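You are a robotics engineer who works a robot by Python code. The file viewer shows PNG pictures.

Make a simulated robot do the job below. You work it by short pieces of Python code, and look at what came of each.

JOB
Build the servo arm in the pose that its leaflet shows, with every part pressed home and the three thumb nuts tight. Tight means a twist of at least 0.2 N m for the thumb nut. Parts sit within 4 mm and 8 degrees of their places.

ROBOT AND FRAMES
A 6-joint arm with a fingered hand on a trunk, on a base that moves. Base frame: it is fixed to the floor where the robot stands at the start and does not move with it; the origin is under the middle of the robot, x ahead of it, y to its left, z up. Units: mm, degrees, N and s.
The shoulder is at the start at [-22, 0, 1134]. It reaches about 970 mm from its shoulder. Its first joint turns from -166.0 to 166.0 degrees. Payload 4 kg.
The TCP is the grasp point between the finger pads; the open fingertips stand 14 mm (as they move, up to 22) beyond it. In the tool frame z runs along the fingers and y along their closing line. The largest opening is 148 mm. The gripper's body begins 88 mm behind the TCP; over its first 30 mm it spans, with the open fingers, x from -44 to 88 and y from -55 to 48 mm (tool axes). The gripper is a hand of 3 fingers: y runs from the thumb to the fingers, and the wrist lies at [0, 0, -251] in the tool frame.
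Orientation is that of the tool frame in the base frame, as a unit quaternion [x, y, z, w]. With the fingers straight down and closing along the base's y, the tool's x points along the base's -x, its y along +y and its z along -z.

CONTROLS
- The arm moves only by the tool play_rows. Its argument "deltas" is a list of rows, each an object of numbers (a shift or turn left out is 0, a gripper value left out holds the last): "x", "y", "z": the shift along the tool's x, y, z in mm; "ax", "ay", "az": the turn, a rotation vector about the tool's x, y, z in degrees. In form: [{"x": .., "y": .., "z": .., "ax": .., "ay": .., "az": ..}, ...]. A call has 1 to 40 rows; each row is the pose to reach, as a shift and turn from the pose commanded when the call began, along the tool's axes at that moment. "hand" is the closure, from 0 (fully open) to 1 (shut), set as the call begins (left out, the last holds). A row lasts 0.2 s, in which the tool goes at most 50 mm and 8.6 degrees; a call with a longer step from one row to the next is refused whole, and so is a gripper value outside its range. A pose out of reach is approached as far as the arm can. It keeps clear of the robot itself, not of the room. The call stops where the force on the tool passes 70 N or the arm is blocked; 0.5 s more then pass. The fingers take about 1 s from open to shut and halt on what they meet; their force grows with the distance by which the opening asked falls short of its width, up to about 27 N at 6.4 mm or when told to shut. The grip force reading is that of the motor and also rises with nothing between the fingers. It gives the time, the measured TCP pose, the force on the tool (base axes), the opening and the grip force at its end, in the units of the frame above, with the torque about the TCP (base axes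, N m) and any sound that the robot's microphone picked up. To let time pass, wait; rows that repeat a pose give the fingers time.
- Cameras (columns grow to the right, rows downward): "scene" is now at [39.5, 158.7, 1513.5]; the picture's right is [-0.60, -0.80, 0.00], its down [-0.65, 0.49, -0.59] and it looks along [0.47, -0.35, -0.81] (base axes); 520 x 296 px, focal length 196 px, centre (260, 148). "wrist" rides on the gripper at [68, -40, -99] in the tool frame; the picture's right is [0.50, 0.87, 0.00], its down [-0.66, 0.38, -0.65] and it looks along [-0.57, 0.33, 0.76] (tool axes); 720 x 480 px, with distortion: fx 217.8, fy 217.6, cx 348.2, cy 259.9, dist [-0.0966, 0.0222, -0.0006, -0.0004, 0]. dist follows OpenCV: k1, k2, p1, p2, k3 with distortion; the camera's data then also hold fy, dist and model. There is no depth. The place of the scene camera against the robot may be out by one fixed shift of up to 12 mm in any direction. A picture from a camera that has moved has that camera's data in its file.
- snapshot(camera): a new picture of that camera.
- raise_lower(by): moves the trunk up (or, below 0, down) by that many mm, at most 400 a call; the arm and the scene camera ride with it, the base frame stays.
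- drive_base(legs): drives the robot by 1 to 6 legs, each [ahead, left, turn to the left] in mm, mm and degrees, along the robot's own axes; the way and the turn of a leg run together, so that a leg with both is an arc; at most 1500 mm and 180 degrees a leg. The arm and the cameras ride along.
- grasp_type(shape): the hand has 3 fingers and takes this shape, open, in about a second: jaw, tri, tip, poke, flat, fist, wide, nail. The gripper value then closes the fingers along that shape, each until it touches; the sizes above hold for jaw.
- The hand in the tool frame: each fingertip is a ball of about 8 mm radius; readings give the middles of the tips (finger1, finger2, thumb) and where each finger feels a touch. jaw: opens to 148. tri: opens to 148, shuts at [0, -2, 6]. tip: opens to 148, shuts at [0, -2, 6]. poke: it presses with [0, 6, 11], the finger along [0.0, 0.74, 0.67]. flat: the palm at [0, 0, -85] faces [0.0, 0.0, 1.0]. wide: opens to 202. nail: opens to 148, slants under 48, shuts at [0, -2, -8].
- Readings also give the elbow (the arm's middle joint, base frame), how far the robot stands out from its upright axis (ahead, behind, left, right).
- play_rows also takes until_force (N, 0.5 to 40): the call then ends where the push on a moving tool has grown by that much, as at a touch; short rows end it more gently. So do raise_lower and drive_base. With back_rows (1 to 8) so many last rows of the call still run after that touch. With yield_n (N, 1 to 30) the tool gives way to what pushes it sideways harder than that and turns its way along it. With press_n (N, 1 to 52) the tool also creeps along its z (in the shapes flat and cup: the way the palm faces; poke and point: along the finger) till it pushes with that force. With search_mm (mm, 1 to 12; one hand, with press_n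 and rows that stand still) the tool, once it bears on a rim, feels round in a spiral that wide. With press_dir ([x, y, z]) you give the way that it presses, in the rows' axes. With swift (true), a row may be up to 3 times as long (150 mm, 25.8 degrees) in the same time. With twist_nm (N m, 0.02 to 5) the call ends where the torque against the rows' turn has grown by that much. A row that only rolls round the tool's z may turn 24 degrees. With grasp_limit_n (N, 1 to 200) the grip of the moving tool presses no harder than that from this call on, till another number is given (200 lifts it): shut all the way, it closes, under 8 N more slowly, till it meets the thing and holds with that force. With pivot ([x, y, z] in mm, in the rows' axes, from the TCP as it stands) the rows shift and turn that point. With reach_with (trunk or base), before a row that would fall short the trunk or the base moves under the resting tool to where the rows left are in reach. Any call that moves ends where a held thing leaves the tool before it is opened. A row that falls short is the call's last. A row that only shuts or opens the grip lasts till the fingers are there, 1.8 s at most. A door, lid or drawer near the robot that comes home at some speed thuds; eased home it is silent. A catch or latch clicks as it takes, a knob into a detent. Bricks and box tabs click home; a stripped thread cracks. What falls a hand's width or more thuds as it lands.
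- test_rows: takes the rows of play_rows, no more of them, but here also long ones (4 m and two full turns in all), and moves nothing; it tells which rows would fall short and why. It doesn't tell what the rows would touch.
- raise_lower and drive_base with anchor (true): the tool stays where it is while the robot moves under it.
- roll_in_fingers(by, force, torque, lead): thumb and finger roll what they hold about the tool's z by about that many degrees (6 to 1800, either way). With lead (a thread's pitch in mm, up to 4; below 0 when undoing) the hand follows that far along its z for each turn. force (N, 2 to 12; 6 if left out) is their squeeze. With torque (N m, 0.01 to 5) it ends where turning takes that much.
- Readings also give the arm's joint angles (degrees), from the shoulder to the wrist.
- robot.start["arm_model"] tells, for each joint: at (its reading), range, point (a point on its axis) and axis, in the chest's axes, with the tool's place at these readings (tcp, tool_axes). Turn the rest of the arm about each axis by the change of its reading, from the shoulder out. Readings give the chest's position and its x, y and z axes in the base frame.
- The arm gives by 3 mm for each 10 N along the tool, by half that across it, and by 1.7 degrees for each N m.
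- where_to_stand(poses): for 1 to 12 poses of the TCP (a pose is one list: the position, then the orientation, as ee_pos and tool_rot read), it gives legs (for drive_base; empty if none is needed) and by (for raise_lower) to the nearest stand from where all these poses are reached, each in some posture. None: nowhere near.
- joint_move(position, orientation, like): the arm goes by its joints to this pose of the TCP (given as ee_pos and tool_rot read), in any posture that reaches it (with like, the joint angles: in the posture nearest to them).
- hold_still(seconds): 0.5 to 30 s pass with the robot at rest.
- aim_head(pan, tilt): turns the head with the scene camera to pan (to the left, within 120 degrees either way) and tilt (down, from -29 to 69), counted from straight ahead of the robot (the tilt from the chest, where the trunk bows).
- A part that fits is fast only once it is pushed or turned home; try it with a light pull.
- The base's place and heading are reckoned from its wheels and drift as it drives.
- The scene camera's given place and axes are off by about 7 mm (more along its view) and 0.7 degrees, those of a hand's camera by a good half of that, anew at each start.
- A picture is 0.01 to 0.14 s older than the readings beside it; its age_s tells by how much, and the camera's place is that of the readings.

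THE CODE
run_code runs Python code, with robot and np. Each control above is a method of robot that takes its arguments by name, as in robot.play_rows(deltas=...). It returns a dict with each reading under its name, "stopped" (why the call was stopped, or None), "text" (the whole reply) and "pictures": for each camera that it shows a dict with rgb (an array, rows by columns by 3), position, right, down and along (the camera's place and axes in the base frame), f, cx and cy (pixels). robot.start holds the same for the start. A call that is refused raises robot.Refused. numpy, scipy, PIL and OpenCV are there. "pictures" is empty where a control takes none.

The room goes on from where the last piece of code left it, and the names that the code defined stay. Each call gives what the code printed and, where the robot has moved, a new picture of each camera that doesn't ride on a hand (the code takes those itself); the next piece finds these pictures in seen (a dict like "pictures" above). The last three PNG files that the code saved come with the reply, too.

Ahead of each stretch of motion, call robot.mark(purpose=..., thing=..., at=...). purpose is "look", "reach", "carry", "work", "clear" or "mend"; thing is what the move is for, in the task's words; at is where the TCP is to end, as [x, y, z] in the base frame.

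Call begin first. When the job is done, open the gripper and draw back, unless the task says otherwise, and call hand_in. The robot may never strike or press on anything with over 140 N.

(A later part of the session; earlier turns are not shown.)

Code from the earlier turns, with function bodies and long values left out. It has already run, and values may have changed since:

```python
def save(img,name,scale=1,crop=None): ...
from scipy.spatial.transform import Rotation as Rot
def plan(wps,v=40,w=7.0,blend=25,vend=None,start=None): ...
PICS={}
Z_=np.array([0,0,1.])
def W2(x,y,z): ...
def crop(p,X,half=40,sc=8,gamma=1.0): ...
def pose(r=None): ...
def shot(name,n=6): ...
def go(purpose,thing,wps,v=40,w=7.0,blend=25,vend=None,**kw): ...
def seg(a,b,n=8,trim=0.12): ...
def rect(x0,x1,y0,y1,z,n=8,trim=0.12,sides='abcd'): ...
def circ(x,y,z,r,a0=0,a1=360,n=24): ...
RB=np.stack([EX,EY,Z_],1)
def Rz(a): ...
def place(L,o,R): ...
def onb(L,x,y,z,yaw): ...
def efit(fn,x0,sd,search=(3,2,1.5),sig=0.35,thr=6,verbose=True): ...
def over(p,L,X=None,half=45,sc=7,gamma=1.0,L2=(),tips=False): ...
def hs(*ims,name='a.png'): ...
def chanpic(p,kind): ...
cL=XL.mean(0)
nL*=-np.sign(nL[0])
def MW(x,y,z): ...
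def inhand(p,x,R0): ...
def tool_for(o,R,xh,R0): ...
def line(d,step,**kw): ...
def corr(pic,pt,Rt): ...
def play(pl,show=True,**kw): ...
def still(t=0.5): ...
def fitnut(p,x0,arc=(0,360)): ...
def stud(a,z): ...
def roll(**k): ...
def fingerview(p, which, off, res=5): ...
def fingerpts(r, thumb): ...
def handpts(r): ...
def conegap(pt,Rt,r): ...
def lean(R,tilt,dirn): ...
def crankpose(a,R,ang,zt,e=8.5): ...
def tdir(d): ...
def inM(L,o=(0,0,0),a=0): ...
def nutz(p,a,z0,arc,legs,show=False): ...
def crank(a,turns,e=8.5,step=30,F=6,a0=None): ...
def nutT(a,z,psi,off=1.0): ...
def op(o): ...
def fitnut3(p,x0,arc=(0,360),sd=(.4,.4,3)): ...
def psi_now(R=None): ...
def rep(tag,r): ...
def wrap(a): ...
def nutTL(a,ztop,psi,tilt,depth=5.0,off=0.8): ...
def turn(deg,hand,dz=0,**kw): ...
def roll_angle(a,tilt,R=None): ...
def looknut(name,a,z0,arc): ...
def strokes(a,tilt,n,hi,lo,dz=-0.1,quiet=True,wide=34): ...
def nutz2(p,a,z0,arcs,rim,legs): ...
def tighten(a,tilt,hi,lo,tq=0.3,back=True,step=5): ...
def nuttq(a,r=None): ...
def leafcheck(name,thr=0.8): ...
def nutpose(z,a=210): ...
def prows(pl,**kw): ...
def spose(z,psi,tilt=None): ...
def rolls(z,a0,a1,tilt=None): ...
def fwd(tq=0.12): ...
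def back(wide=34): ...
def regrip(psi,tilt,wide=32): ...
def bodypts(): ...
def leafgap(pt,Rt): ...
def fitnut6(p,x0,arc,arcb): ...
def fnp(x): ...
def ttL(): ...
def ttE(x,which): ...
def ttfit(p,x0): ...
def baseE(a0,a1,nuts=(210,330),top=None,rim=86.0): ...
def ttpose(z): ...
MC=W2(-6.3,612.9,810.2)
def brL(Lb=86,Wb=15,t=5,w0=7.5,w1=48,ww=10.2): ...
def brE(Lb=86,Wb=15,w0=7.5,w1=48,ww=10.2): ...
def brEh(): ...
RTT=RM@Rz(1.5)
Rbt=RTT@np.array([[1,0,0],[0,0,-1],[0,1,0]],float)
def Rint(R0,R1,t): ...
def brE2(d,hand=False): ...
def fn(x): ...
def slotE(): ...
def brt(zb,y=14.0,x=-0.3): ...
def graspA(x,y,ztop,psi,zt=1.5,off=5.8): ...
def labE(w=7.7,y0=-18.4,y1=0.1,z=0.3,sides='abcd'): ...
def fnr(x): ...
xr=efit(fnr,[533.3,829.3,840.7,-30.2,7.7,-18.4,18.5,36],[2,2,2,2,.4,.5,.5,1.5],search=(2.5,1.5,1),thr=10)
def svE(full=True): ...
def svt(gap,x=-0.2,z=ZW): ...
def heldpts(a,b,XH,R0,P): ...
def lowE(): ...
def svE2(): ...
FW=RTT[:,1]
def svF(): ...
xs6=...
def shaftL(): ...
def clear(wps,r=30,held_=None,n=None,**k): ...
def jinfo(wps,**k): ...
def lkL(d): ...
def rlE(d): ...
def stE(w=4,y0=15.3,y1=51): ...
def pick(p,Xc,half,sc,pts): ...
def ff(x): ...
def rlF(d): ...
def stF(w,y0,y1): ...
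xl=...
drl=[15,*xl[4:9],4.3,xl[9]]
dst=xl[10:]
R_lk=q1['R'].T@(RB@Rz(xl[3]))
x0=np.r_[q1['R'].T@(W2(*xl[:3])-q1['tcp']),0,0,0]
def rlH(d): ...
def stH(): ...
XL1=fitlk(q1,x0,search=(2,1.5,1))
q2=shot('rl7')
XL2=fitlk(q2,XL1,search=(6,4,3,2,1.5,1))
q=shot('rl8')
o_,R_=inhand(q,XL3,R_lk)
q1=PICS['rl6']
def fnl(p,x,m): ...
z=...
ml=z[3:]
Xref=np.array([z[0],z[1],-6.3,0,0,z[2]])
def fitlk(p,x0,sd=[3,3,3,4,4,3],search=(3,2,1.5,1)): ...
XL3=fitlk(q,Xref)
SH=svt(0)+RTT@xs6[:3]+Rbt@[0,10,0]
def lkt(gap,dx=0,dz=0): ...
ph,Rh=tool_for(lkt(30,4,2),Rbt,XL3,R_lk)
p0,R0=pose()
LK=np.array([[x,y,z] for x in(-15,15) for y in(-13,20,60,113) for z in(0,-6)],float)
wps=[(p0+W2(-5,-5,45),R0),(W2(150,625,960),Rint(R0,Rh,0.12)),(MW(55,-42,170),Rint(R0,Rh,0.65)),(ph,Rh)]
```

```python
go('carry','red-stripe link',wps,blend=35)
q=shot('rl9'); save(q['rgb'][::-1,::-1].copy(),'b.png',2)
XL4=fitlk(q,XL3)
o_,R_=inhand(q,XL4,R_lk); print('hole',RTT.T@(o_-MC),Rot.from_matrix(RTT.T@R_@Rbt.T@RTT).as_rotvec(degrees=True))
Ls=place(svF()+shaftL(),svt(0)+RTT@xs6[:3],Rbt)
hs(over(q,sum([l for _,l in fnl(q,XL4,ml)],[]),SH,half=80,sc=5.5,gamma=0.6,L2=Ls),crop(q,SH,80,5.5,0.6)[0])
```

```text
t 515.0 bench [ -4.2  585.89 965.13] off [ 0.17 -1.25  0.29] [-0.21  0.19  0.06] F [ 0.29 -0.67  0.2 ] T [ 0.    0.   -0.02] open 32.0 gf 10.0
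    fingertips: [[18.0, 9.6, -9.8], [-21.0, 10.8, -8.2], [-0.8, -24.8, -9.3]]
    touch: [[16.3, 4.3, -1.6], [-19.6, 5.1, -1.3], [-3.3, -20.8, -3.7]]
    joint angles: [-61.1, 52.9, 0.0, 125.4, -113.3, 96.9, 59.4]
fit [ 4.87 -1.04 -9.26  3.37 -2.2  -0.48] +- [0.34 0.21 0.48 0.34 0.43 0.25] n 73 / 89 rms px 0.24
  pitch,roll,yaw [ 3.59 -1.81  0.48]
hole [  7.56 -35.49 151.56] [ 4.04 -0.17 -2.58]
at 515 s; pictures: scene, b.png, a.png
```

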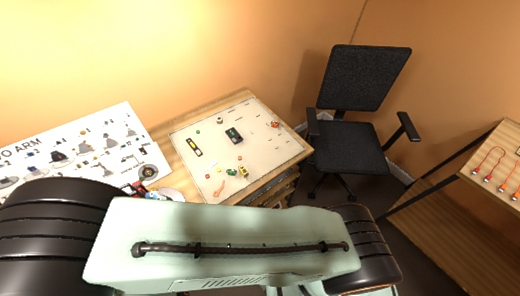

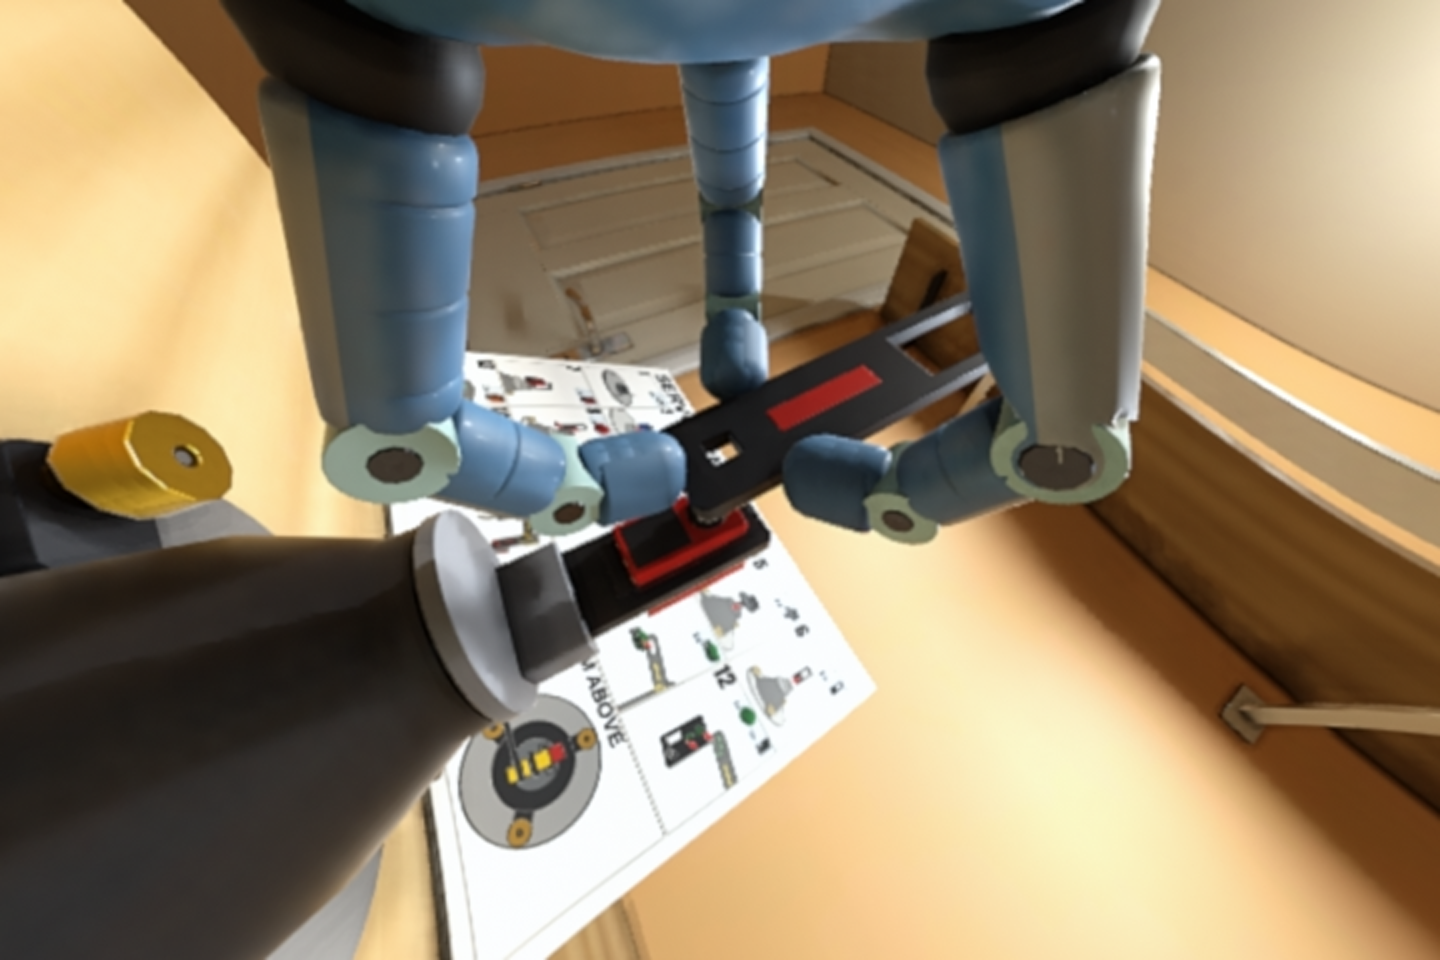

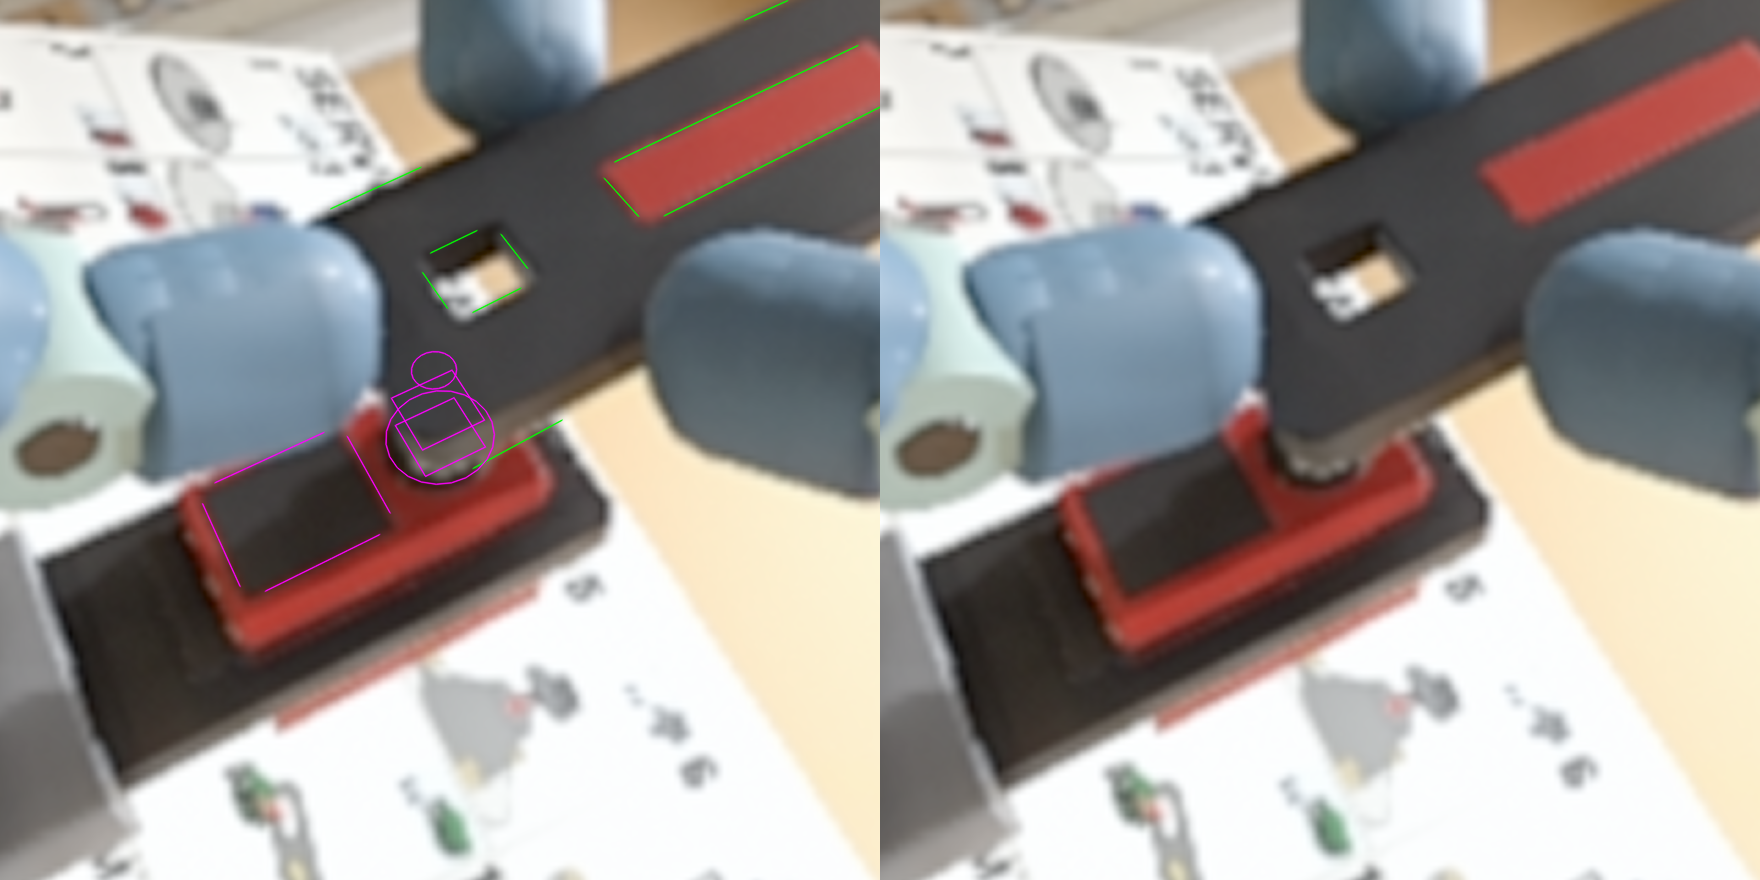

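```python
def fnl(p,x,m):
    Wl,Wr,h,w0,ww,sw,s0,s1,t=m
    L=[seg((-Wl,-8,-.5),(-Wl,2,-.5),5,0),seg((-Wl,42,-.5),(-Wl,100,-.5),14,0),seg((Wr,-3,-t),(Wr,3,-t),4,0),seg((Wr,55,-t),(Wr,85,-t),8,0)]
    L+=[seg((h,-3,0),(h,2,0),4,0),seg((0,-h,0),(3.3,-h,0),3,0),seg((-h,-3,-t),(-h,2,-t),4,0),seg((-3.5,h,-t),(-1,h,-t),3,0)]+[seg((-4,w0,0),(6,w0,0),5,0),seg((-ww,w0+4,-t),(-ww,100,-t),8,0)]
    S=[seg((-sw,s0+2,.2),(-sw,s1-2,.2),10,0),seg((-3,s0,.2),(3,s0,.2),4,0),seg((-3,s1,.2),(3,s1,.2),4,0),seg((sw,s0+2,.2),(sw,s1-2,.2),10,0)]
    return [(p,place(L,*inhand(p,x,R_lk))),(chanpic(p,'r'),place(S,*inhand(p,x,R_lk)))]
fitlk(PICS['rl8'],XL3)
XL4=fitlk(q,XL4,search=(4,3,2,1.5,1))
o_,R_=inhand(q,XL4,R_lk); print('hole',RTT.T@(o_-MC),Rot.from_matrix(RTT.T@R_@Rbt.T@RTT).as_rotvec(degrees=True))
xs9=efit(lambda x:[(chanpic(q,'r'),place(svF()[:3],svt(0)+RTT@x,Rbt))],xs6[:3],[2,.4,2],search=(2,1.5,1),thr=8)
hs(over(q,sum([l for _,l in fnl(q,XL4,ml)],[]),o_+R_@[0,35,0],half=110,sc=6,gamma=0.6))
```

```text
fit [ 1.6   1.92 -6.58 -1.35 -0.34  0.17] +- [0.32 0.21 0.45 0.29 0.37 0.23] n 83 / 86 rms px 0.15
  pitch,roll,yaw [-0.38  1.34 -0.17]
fit [ 1.23  0.99 -4.53  2.75 -5.93  1.59] +- [0.35 0.22 0.49 0.32 0.46 0.27] n 72 / 86 rms px 0.24
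  pitch,roll,yaw [ 6.51  0.6  -1.59]
hole [  4.05 -30.73 153.75] [ 6.98  1.87 -0.17]
fit [0.79 0.45 0.59] +- [0.19 0.35 0.06] n 24 / 24 rms px 0.08
at 515 s; pictures: a.png
```

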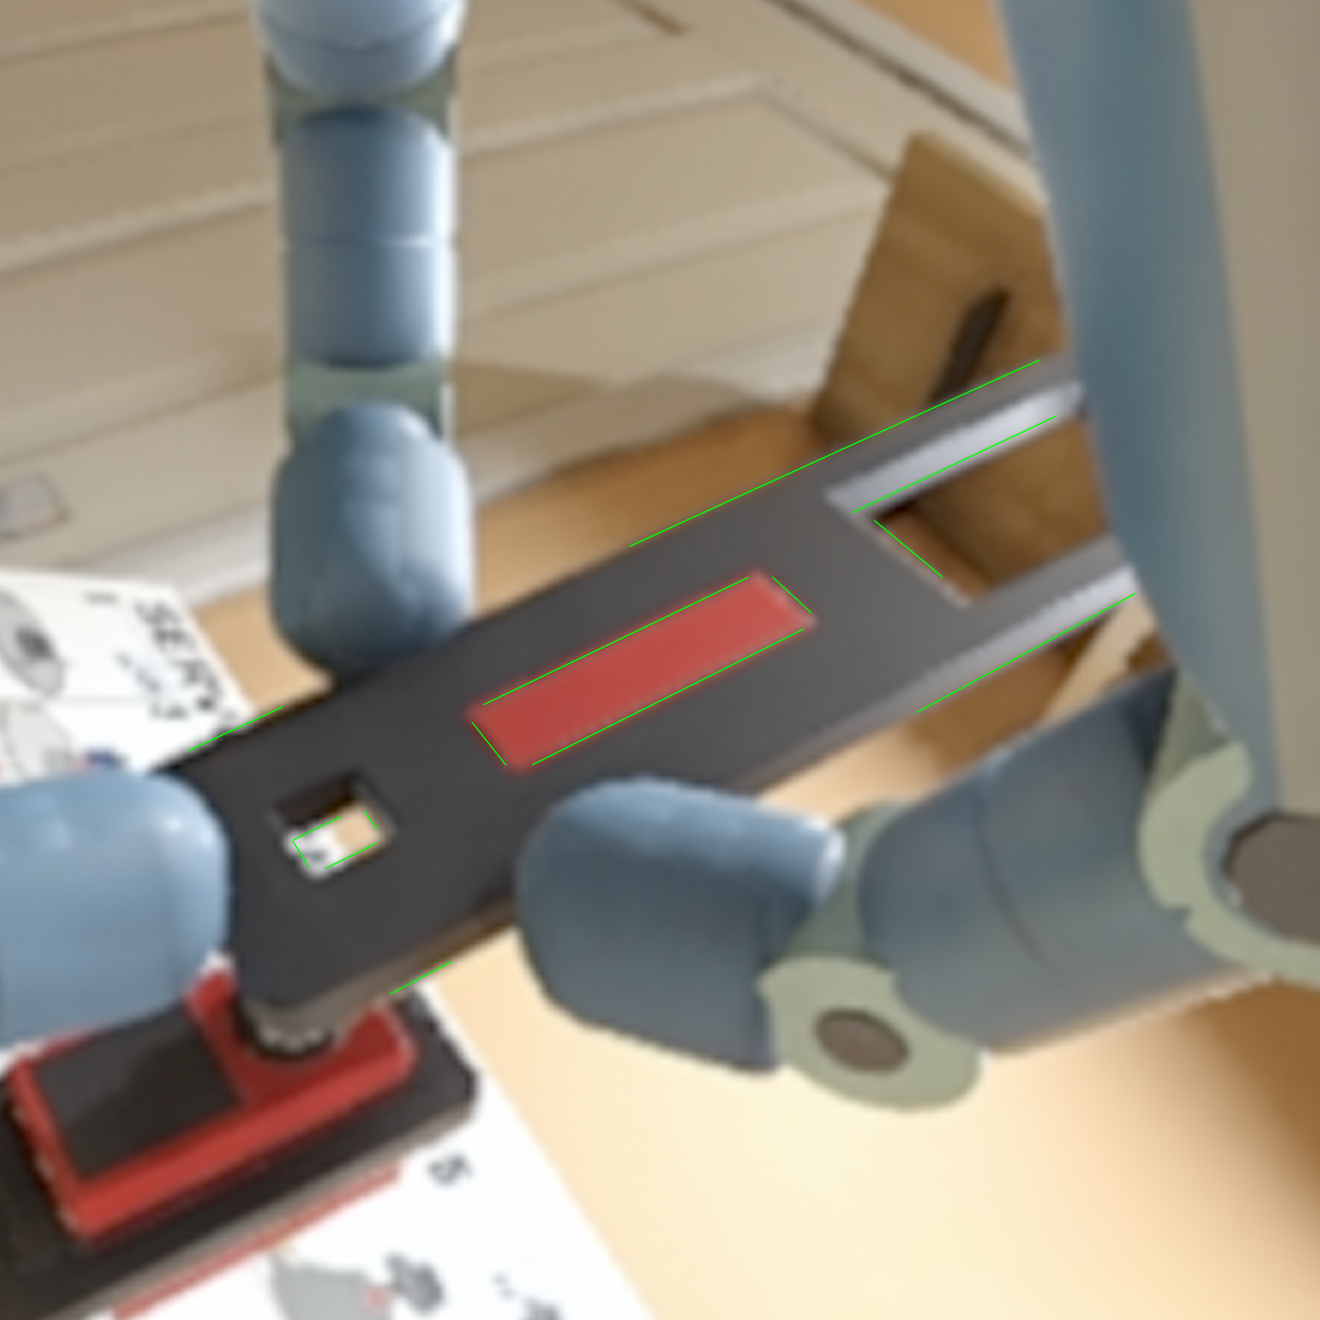

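```python
SH=svt(0)+RTT@xs9+Rbt@[0,10,0]; print(RTT.T@(SH-MC))
pt,Rt=tool_for(lkt(16.5,-0.2,0),Rbt,XL4,R_lk); pc,Rc=corr(q,pt,Rt)
go('carry','red-stripe link',[(pc-4*FW,Rc),(pc,Rc)],v=9,w=4,blend=4)
q=shot('rl10')
XL5=fitlk(q,XL4,search=(4,3,2,1.5,1))
o_,R_=inhand(q,XL5,R_lk); print('hole',RTT.T@(o_-MC),Rot.from_matrix(RTT.T@R_@Rbt.T@RTT).as_rotvec(degrees=True))
Ls=place(svF()+shaftL(),svt(0)+RTT@xs9,Rbt)
hs(over(q,sum([l for _,l in fnl(q,XL5,ml)],[]),SH,half=80,sc=5.5,gamma=0.6,L2=Ls),crop(q,SH,80,5.5,0.6)[0])
```

```text
[  0.59   4.45 149.79]
t 516.0 bench [ -6.64 597.51 960.77] off [ 0.39 -1.75  0.44] [-0.1   0.2  -0.11] F [ 0.13 -0.19 -0.9 ] T [-0.01  0.02 -0.03] open 31.6 gf 9.4
    fingertips: [[18.0, 9.6, -9.8], [-21.0, 10.8, -8.2], [-0.8, -24.8, -9.3]]
    touch: [[16.1, 4.0, -2.2], [-19.9, 4.6, -1.7], [-3.3, -21.9, -3.9]]
    joint angles: [-59.9, 48.7, 0.0, 125.8, -114.2, 88.5, 54.1]
fit [ 0.35  1.29 -3.65  2.43 -5.65  1.  ] +- [0.35 0.21 0.48 0.35 0.44 0.27] n 76 / 86 rms px 0.23
  pitch,roll,yaw [ 6.1   0.73 -1.  ]
hole [  0.07 -18.11 150.14] [-0.31 -0.54 -0.03]
at 516 s; pictures: scene, a.png
```

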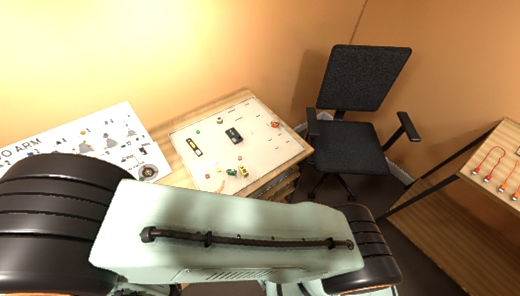

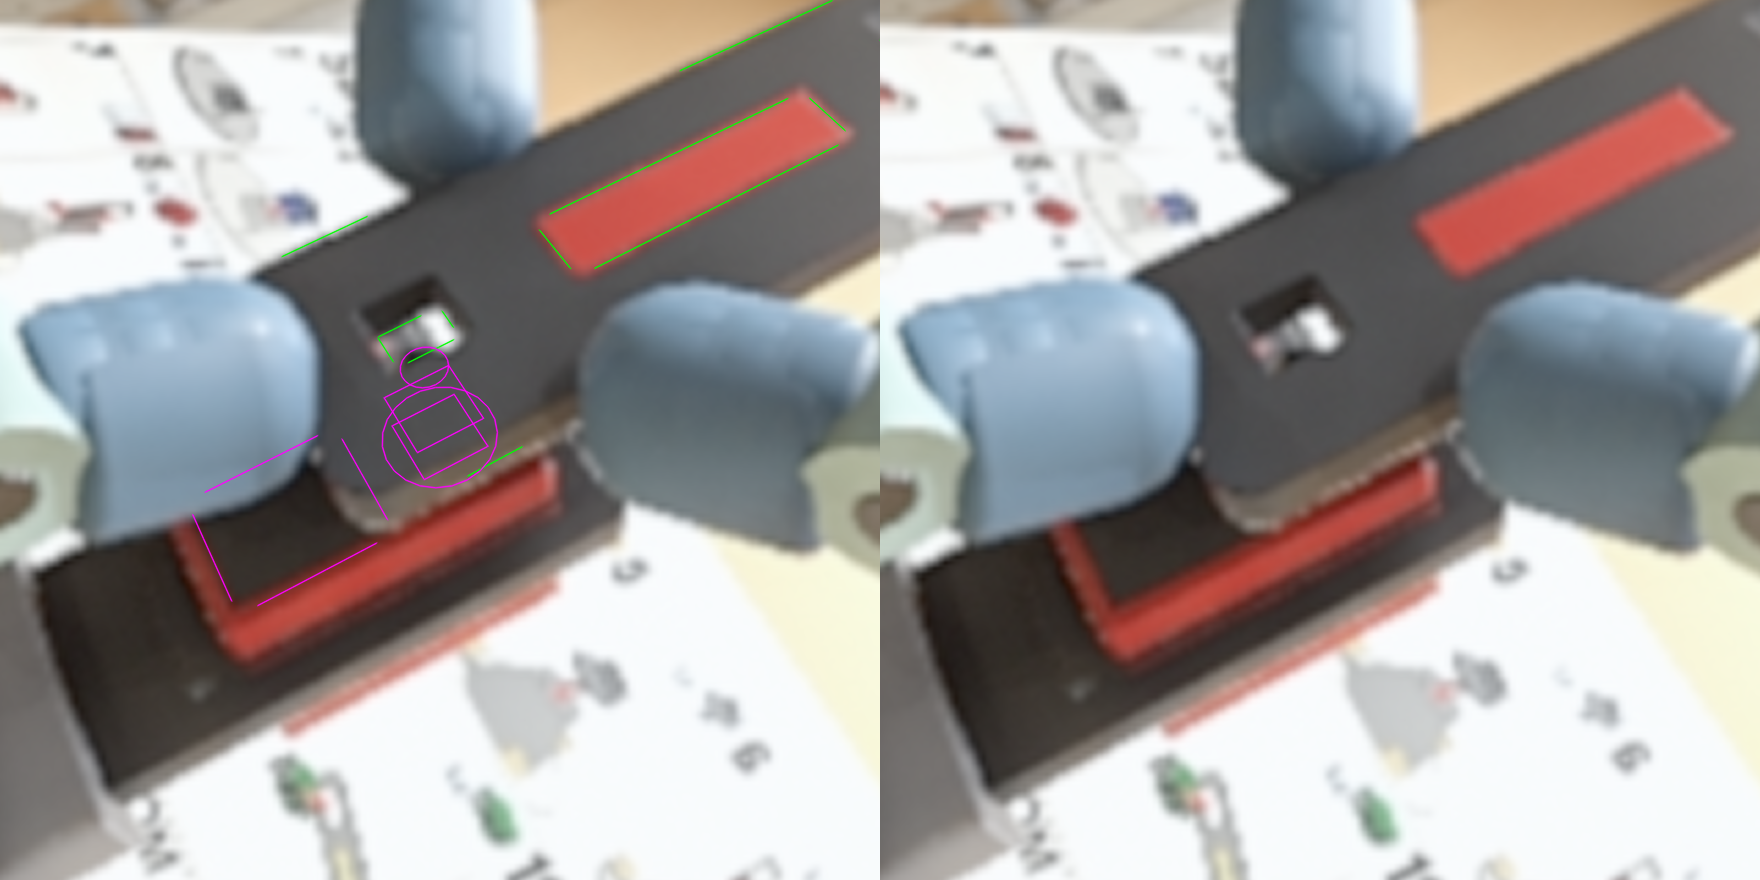

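```python
p0,R0=pose(); pc=p0+RTT@[0.4,0,-0.3]
robot.mark(purpose='carry',thing='red-stripe link',at=[float(x) for x in pc+15.5*FW])
r=play([(pc+FW*d,R0) for d in [1,2.5,4.5,6.5,8,9.2,10.4,11.6,12.8,14,15.2,16.4,17.6,18.8]],until_force=3.5)
q=shot('rl11')
XL6=fitlk(q,XL5,search=(4,3,2,1.5,1))
o_,R_=inhand(q,XL6,R_lk); print('hole',RTT.T@(o_-MC),Rot.from_matrix(RTT.T@R_@Rbt.T@RTT).as_rotvec(degrees=True))
hs(over(q,sum([l for _,l in fnl(q,XL6,ml)],[]),SH,half=80,sc=5.5,gamma=0.6,L2=Ls),crop(q,SH,80,5.5,0.6)[0])
```

```text
t 518.8 bench [ -5.68 609.04 960.1 ] off [ 0.02 -2.35  0.35] [-0.16  0.15 -0.02] F [ 0.72 -1.62 -0.3 ] T [-0.04 -0.03  0.01] open 31.7 gf 10.3
    fingertips: [[18.0, 9.6, -9.8], [-21.0, 10.8, -8.2], [-0.8, -24.8, -9.3]]
    touch: [[16.0, 5.2, -1.4], [-20.6, 4.1, -2.2], [-2.8, -21.3, -4.0]]
    joint angles: [-58.3, 48.7, 0.0, 125.0, -115.9, 87.9, 53.3]
    stopped in row 11: the force on the tool changed by as much as was asked; the commanded pose now lies on the row's line, as far along as the tool got
fit [ 0.29  1.24 -3.42  1.53 -6.36  0.91] +- [0.36 0.21 0.49 0.34 0.47 0.27] n 75 / 86 rms px 0.22
  pitch,roll,yaw [ 6.28  1.87 -0.9 ]
hole [  0.19  -7.   149.83] [-0.16 -0.59  1.2 ]
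at 519 s; pictures: scene, a.png
```

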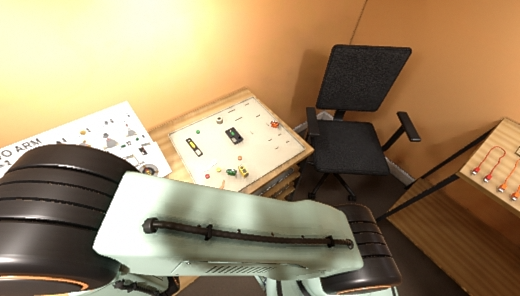

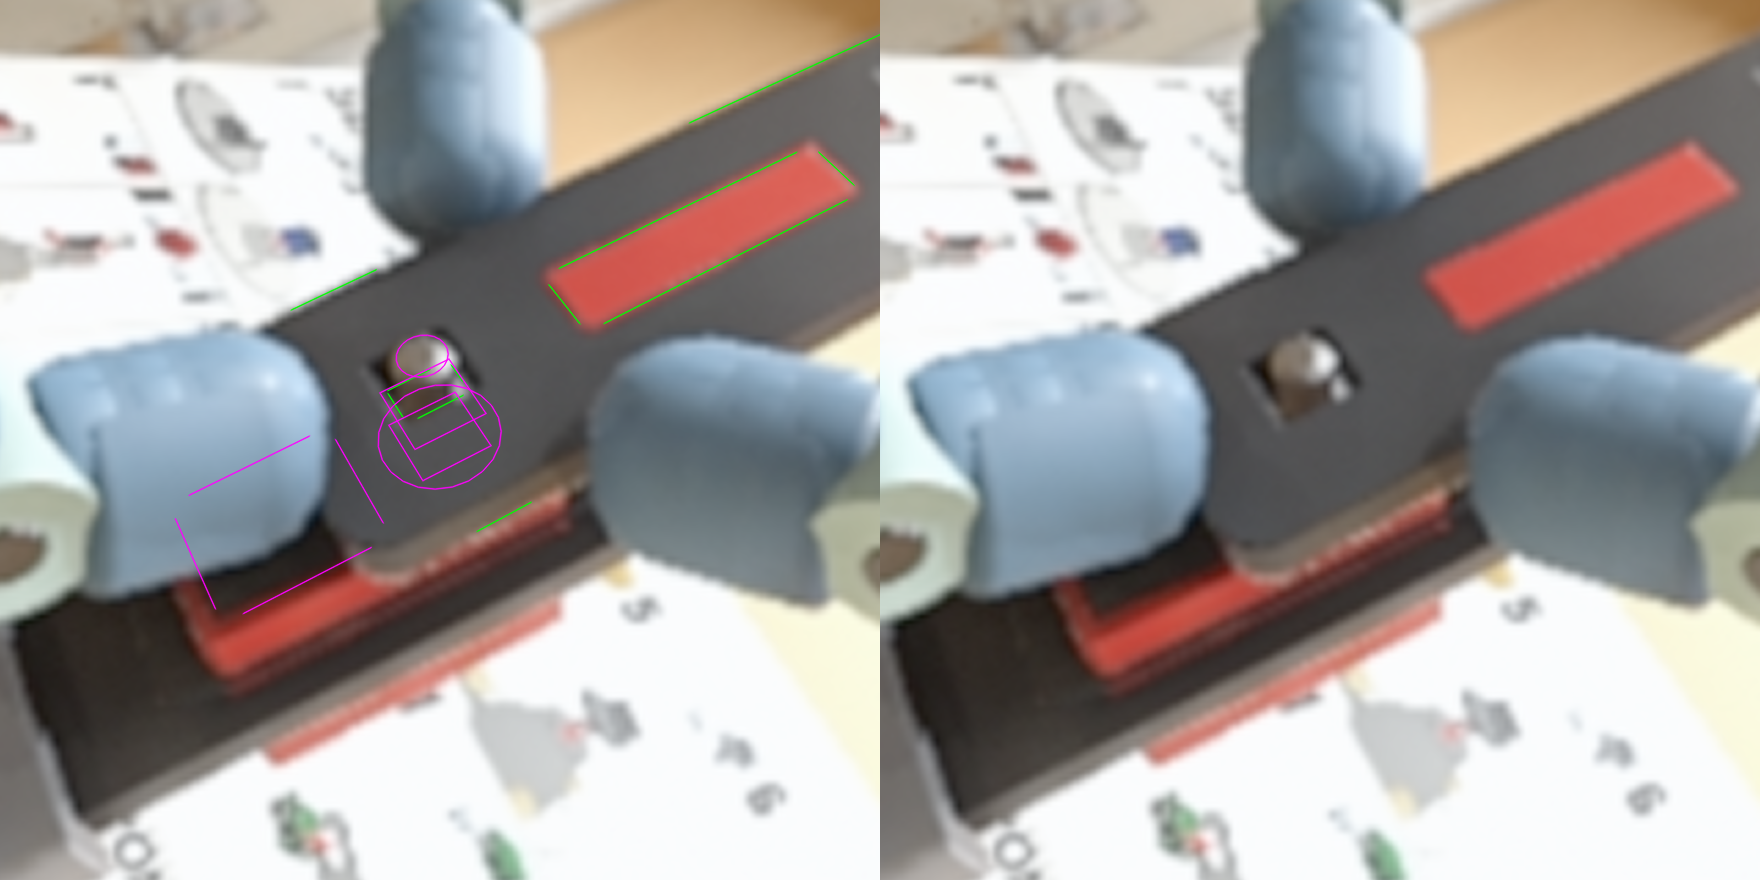

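```python
robot.mark(purpose='work',thing='red-stripe link',at=[float(x) for x in pose()[0]+3*FW])
r=line(2.2*FW,0.75)
q=shot('rl12')
XL7=fitlk(q,XL6,search=(4,3,2,1.5,1))
o_,R_=inhand(q,XL7,R_lk); print('hole',RTT.T@(o_-MC),Rot.from_matrix(RTT.T@R_@Rbt.T@RTT).as_rotvec(degrees=True))
hs(over(q,sum([l for _,l in fnl(q,XL7,ml)],[]),SH,half=80,sc=5.5,gamma=0.6,L2=Ls),crop(q,SH,80,5.5,0.6)[0])
```

```text
t 519.7 bench [ -5.61 610.58 960.66] off [-0.12 -3.    0.91] [-0.14  0.18 -0.02] F [ 0.17 -5.12 -0.8 ] T [-0.    0.02 -0.03] open 32.1 gf 10.1
    fingertips: [[18.0, 9.6, -9.8], [-21.0, 10.8, -8.2], [-0.8, -24.8, -9.3]]
    touch: [[16.0, 5.4, -2.6], [-20.1, 4.2, -2.6], [-2.7, -20.4, -4.4]]
    joint angles: [-58.1, 48.6, 0.0, 124.9, -116.1, 87.8, 53.2]
fit [ 0.32  1.11 -3.76  1.3  -5.82  0.89] +- [0.35 0.21 0.49 0.34 0.46 0.27] n 79 / 86 rms px 0.22
  pitch,roll,yaw [ 5.69  1.79 -0.89]
hole [  0.34  -5.62 150.32] [-0.75 -0.59  1.12]
at 520 s; pictures: scene, a.png
```

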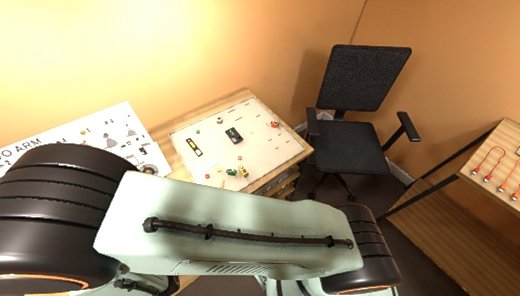

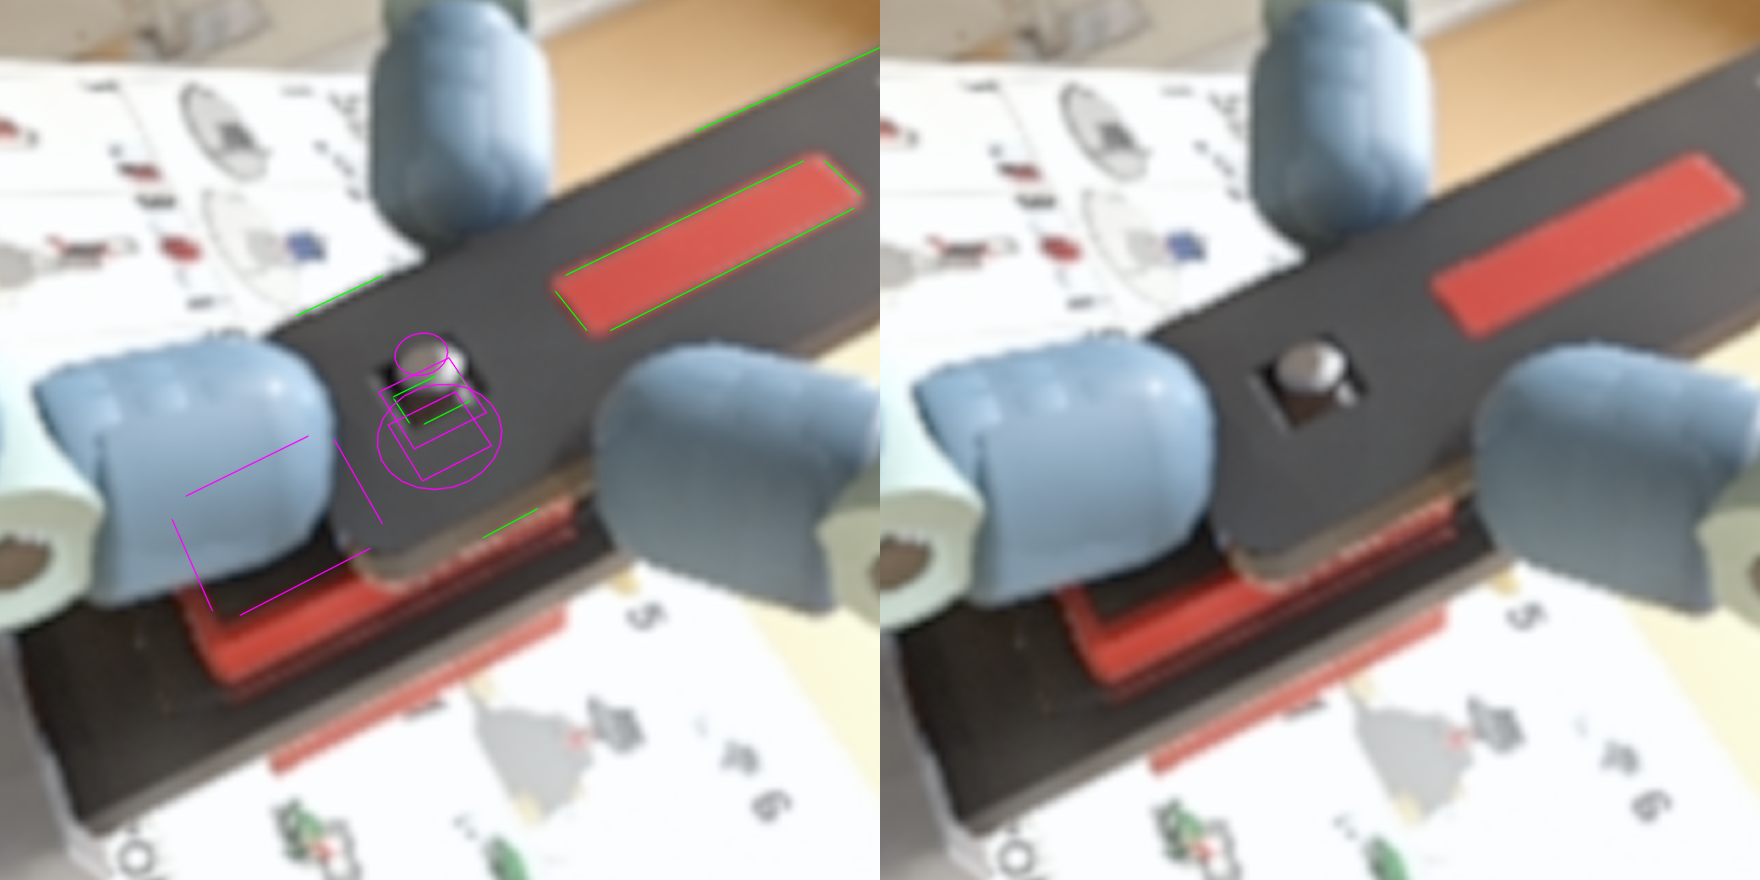

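```python
a=[crop(PICS[k],SH-11*FW,22,16,0.55)[0] for k in('rl11','rl12')]
hs(*a,name='a.png')
b=[crop(PICS['br2'],W2(537.8,837.5,848),42,8,0.7)[0],crop(PICS['red1'],W2(537.8,837.5,848),28,12,0.7)[0],crop(PICS['rl6'],W2(281,579,842),60,5.6,0.7)[0]]
hs(*b,name='b.png')
c=[crop(PICS[k],stud(210,18),70,5,0.7)[0] for k in('rl10','rl11','rl12')]
hs(*[over(PICS[k],inM([circ(72*np.cos(np.radians(210)),72*np.sin(np.radians(210)),23,r_) for r_ in(3.3,14)]),stud(210,18),60,5,0.7) for k in('rl10','rl11','rl12')],name='c.png')
```

```text
at 520 s; pictures: a.png, c.png
```

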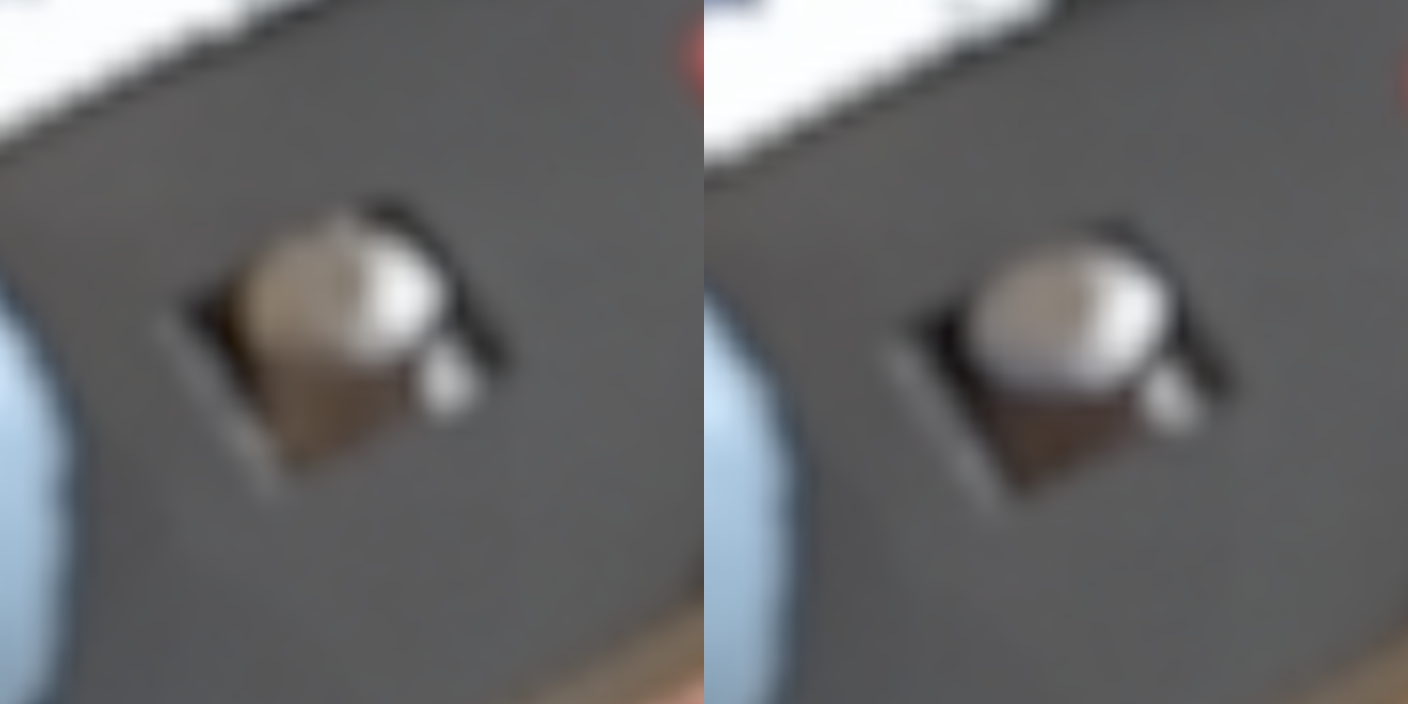

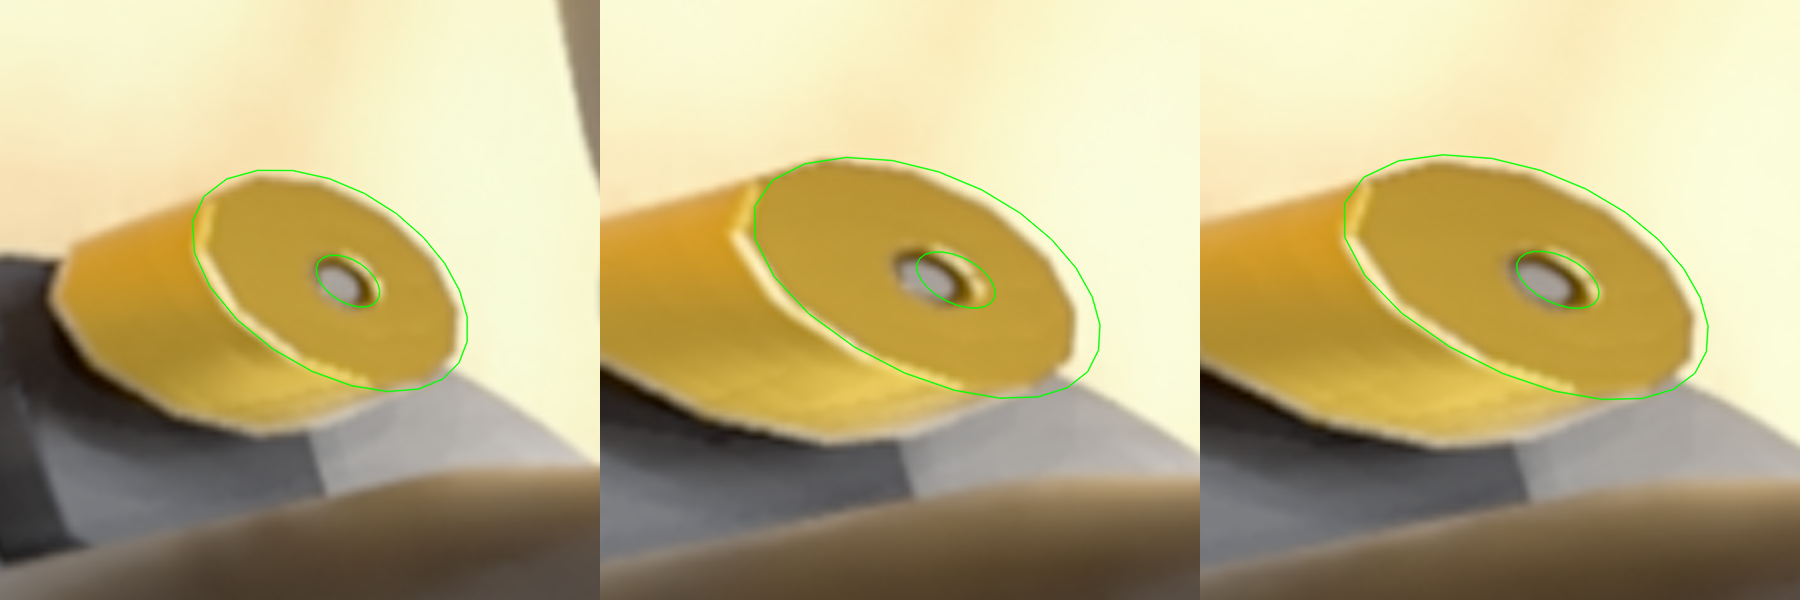

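```python
def shL(hb=2,hq=8,hp=15.5): return [circ(0,10,hb,6.7),circ(0,10,0,6.7),circ(0,10,hp,3)]+rect(-4,4,6,14,hq,2,0)+rect(-4,4,6,14,hb,2,0)
b=[over(PICS['br2'],onb(shL(),*xr[:4]),W2(537.8,837.5,848),42,7,0.7),crop(PICS['br2'],W2(537.8,837.5,848),42,7,0.7)[0],crop(PICS['red1'],W2(537.8,837.5,848),28,10.5,0.7)[0]]
hs(*b,name='a.png')
b=[crop(PICS[k],W2(281,579,842),60,5.4,0.7)[0] for k in('rl6','rl0','rl4')]
hs(*b,name='b.png')
```

```text
at 520 s; pictures: a.png, b.png
```

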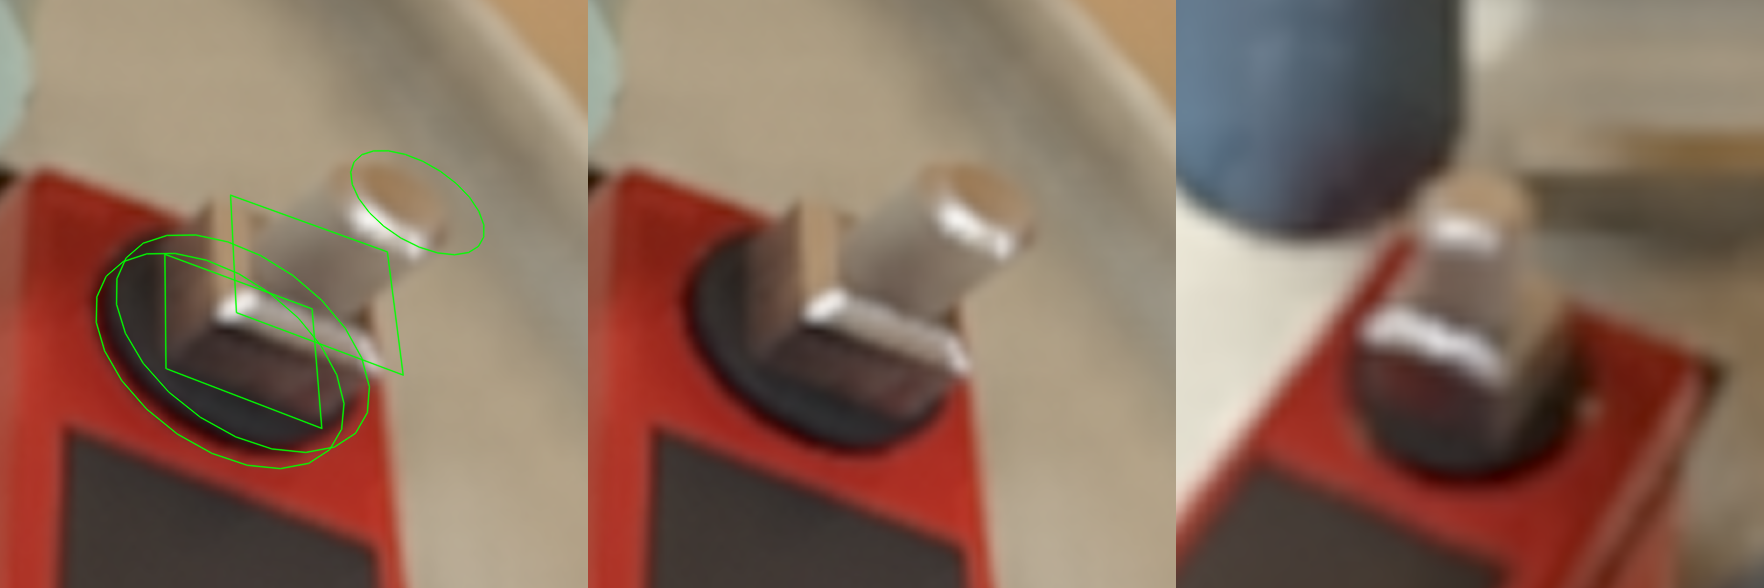

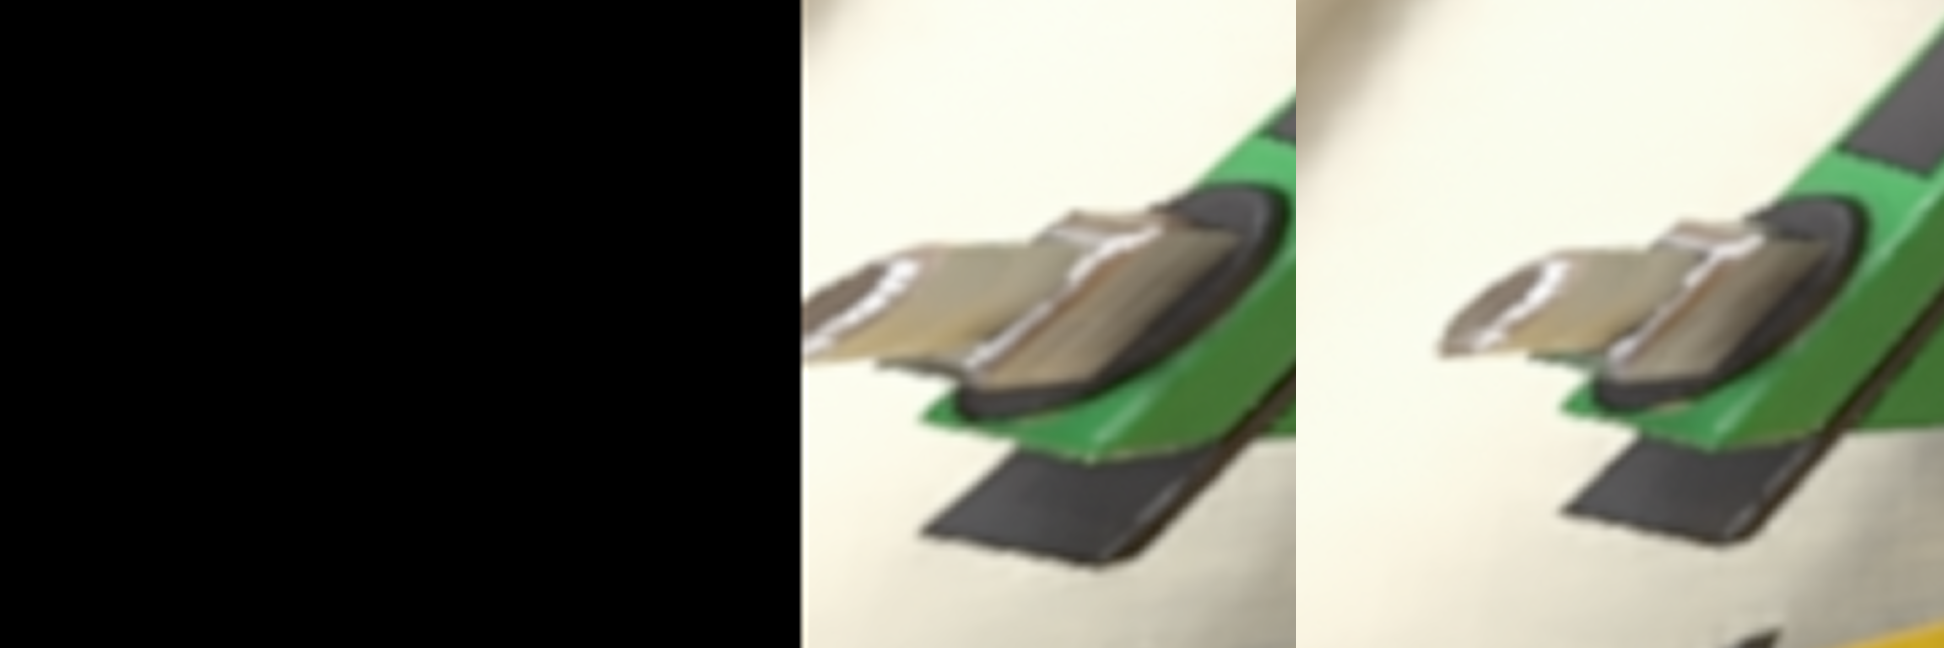

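```python
def wiggle(c,rad=1.0,tw=2.0,n=10,adv=0.0,ax=None,turns=1.25,**kw):
    """small circle and twist about the axis through c while keeping the push"""
    ax=FW if ax is None else ax; p0,R0=pose(); e1=np.cross(ax,Z_);e1/=np.linalg.norm(e1);e2=np.cross(e1,ax);pl=[]
    for i in range(1,n+1):
        s=i/n;a=2*np.pi*turns*s;env=min(1,i/1.5)*(i<n)
        Rw=Rot.from_rotvec(ax*np.radians(tw*env*np.sin(a*1.3))).as_matrix()
        pl.append((c+Rw@(p0-c)+rad*env*(np.sin(a)*e1+np.cos(a)*e2)+ax*adv*s,Rw@R0))
    return play(pl,**kw)
r=wiggle(SH,1.0,2.0,10)
q=shot('rl13')
XL7=fitlk(q,XL6,search=(4,3,2,1.5,1))
o_,R_=inhand(q,XL7,R_lk); print('hole',RTT.T@(o_-MC),Rot.from_matrix(RTT.T@R_@Rbt.T@RTT).as_rotvec(degrees=True))
hs(crop(q,SH,80,5.5,0.6)[0],crop(q,SH-11*FW,22,16,0.55)[0])
```

```text
t 522.1 bench [ -6.08 612.19 960.54] off [-0.58 -1.39  0.78] [-0.11  0.03  0.02] F [-0.4  -0.76  1.8 ] T [-0.    0.01 -0.02] open 32.0 gf 9.6
    fingertips: [[18.0, 9.6, -9.8], [-21.9, 10.8, -9.1], [0.4, -24.5, -9.0]]
    touch: [[14.6, 5.2, -3.7], [-19.4, 4.3, -2.0], [-3.2, -20.7, -4.6]]
    joint angles: [-57.9, 48.7, 0.0, 124.8, -116.3, 87.9, 53.0]
fit [ 0.85  0.32 -5.17 -1.   -3.2   1.01] +- [0.34 0.19 0.46 0.33 0.42 0.23] n 75 / 86 rms px 0.19
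  pitch,roll,yaw [ 2.27  2.47 -1.01]
hole [  0.73  -5.59 150.67] [-4.15 -0.61  1.78]
at 522 s; pictures: scene, a.png
```

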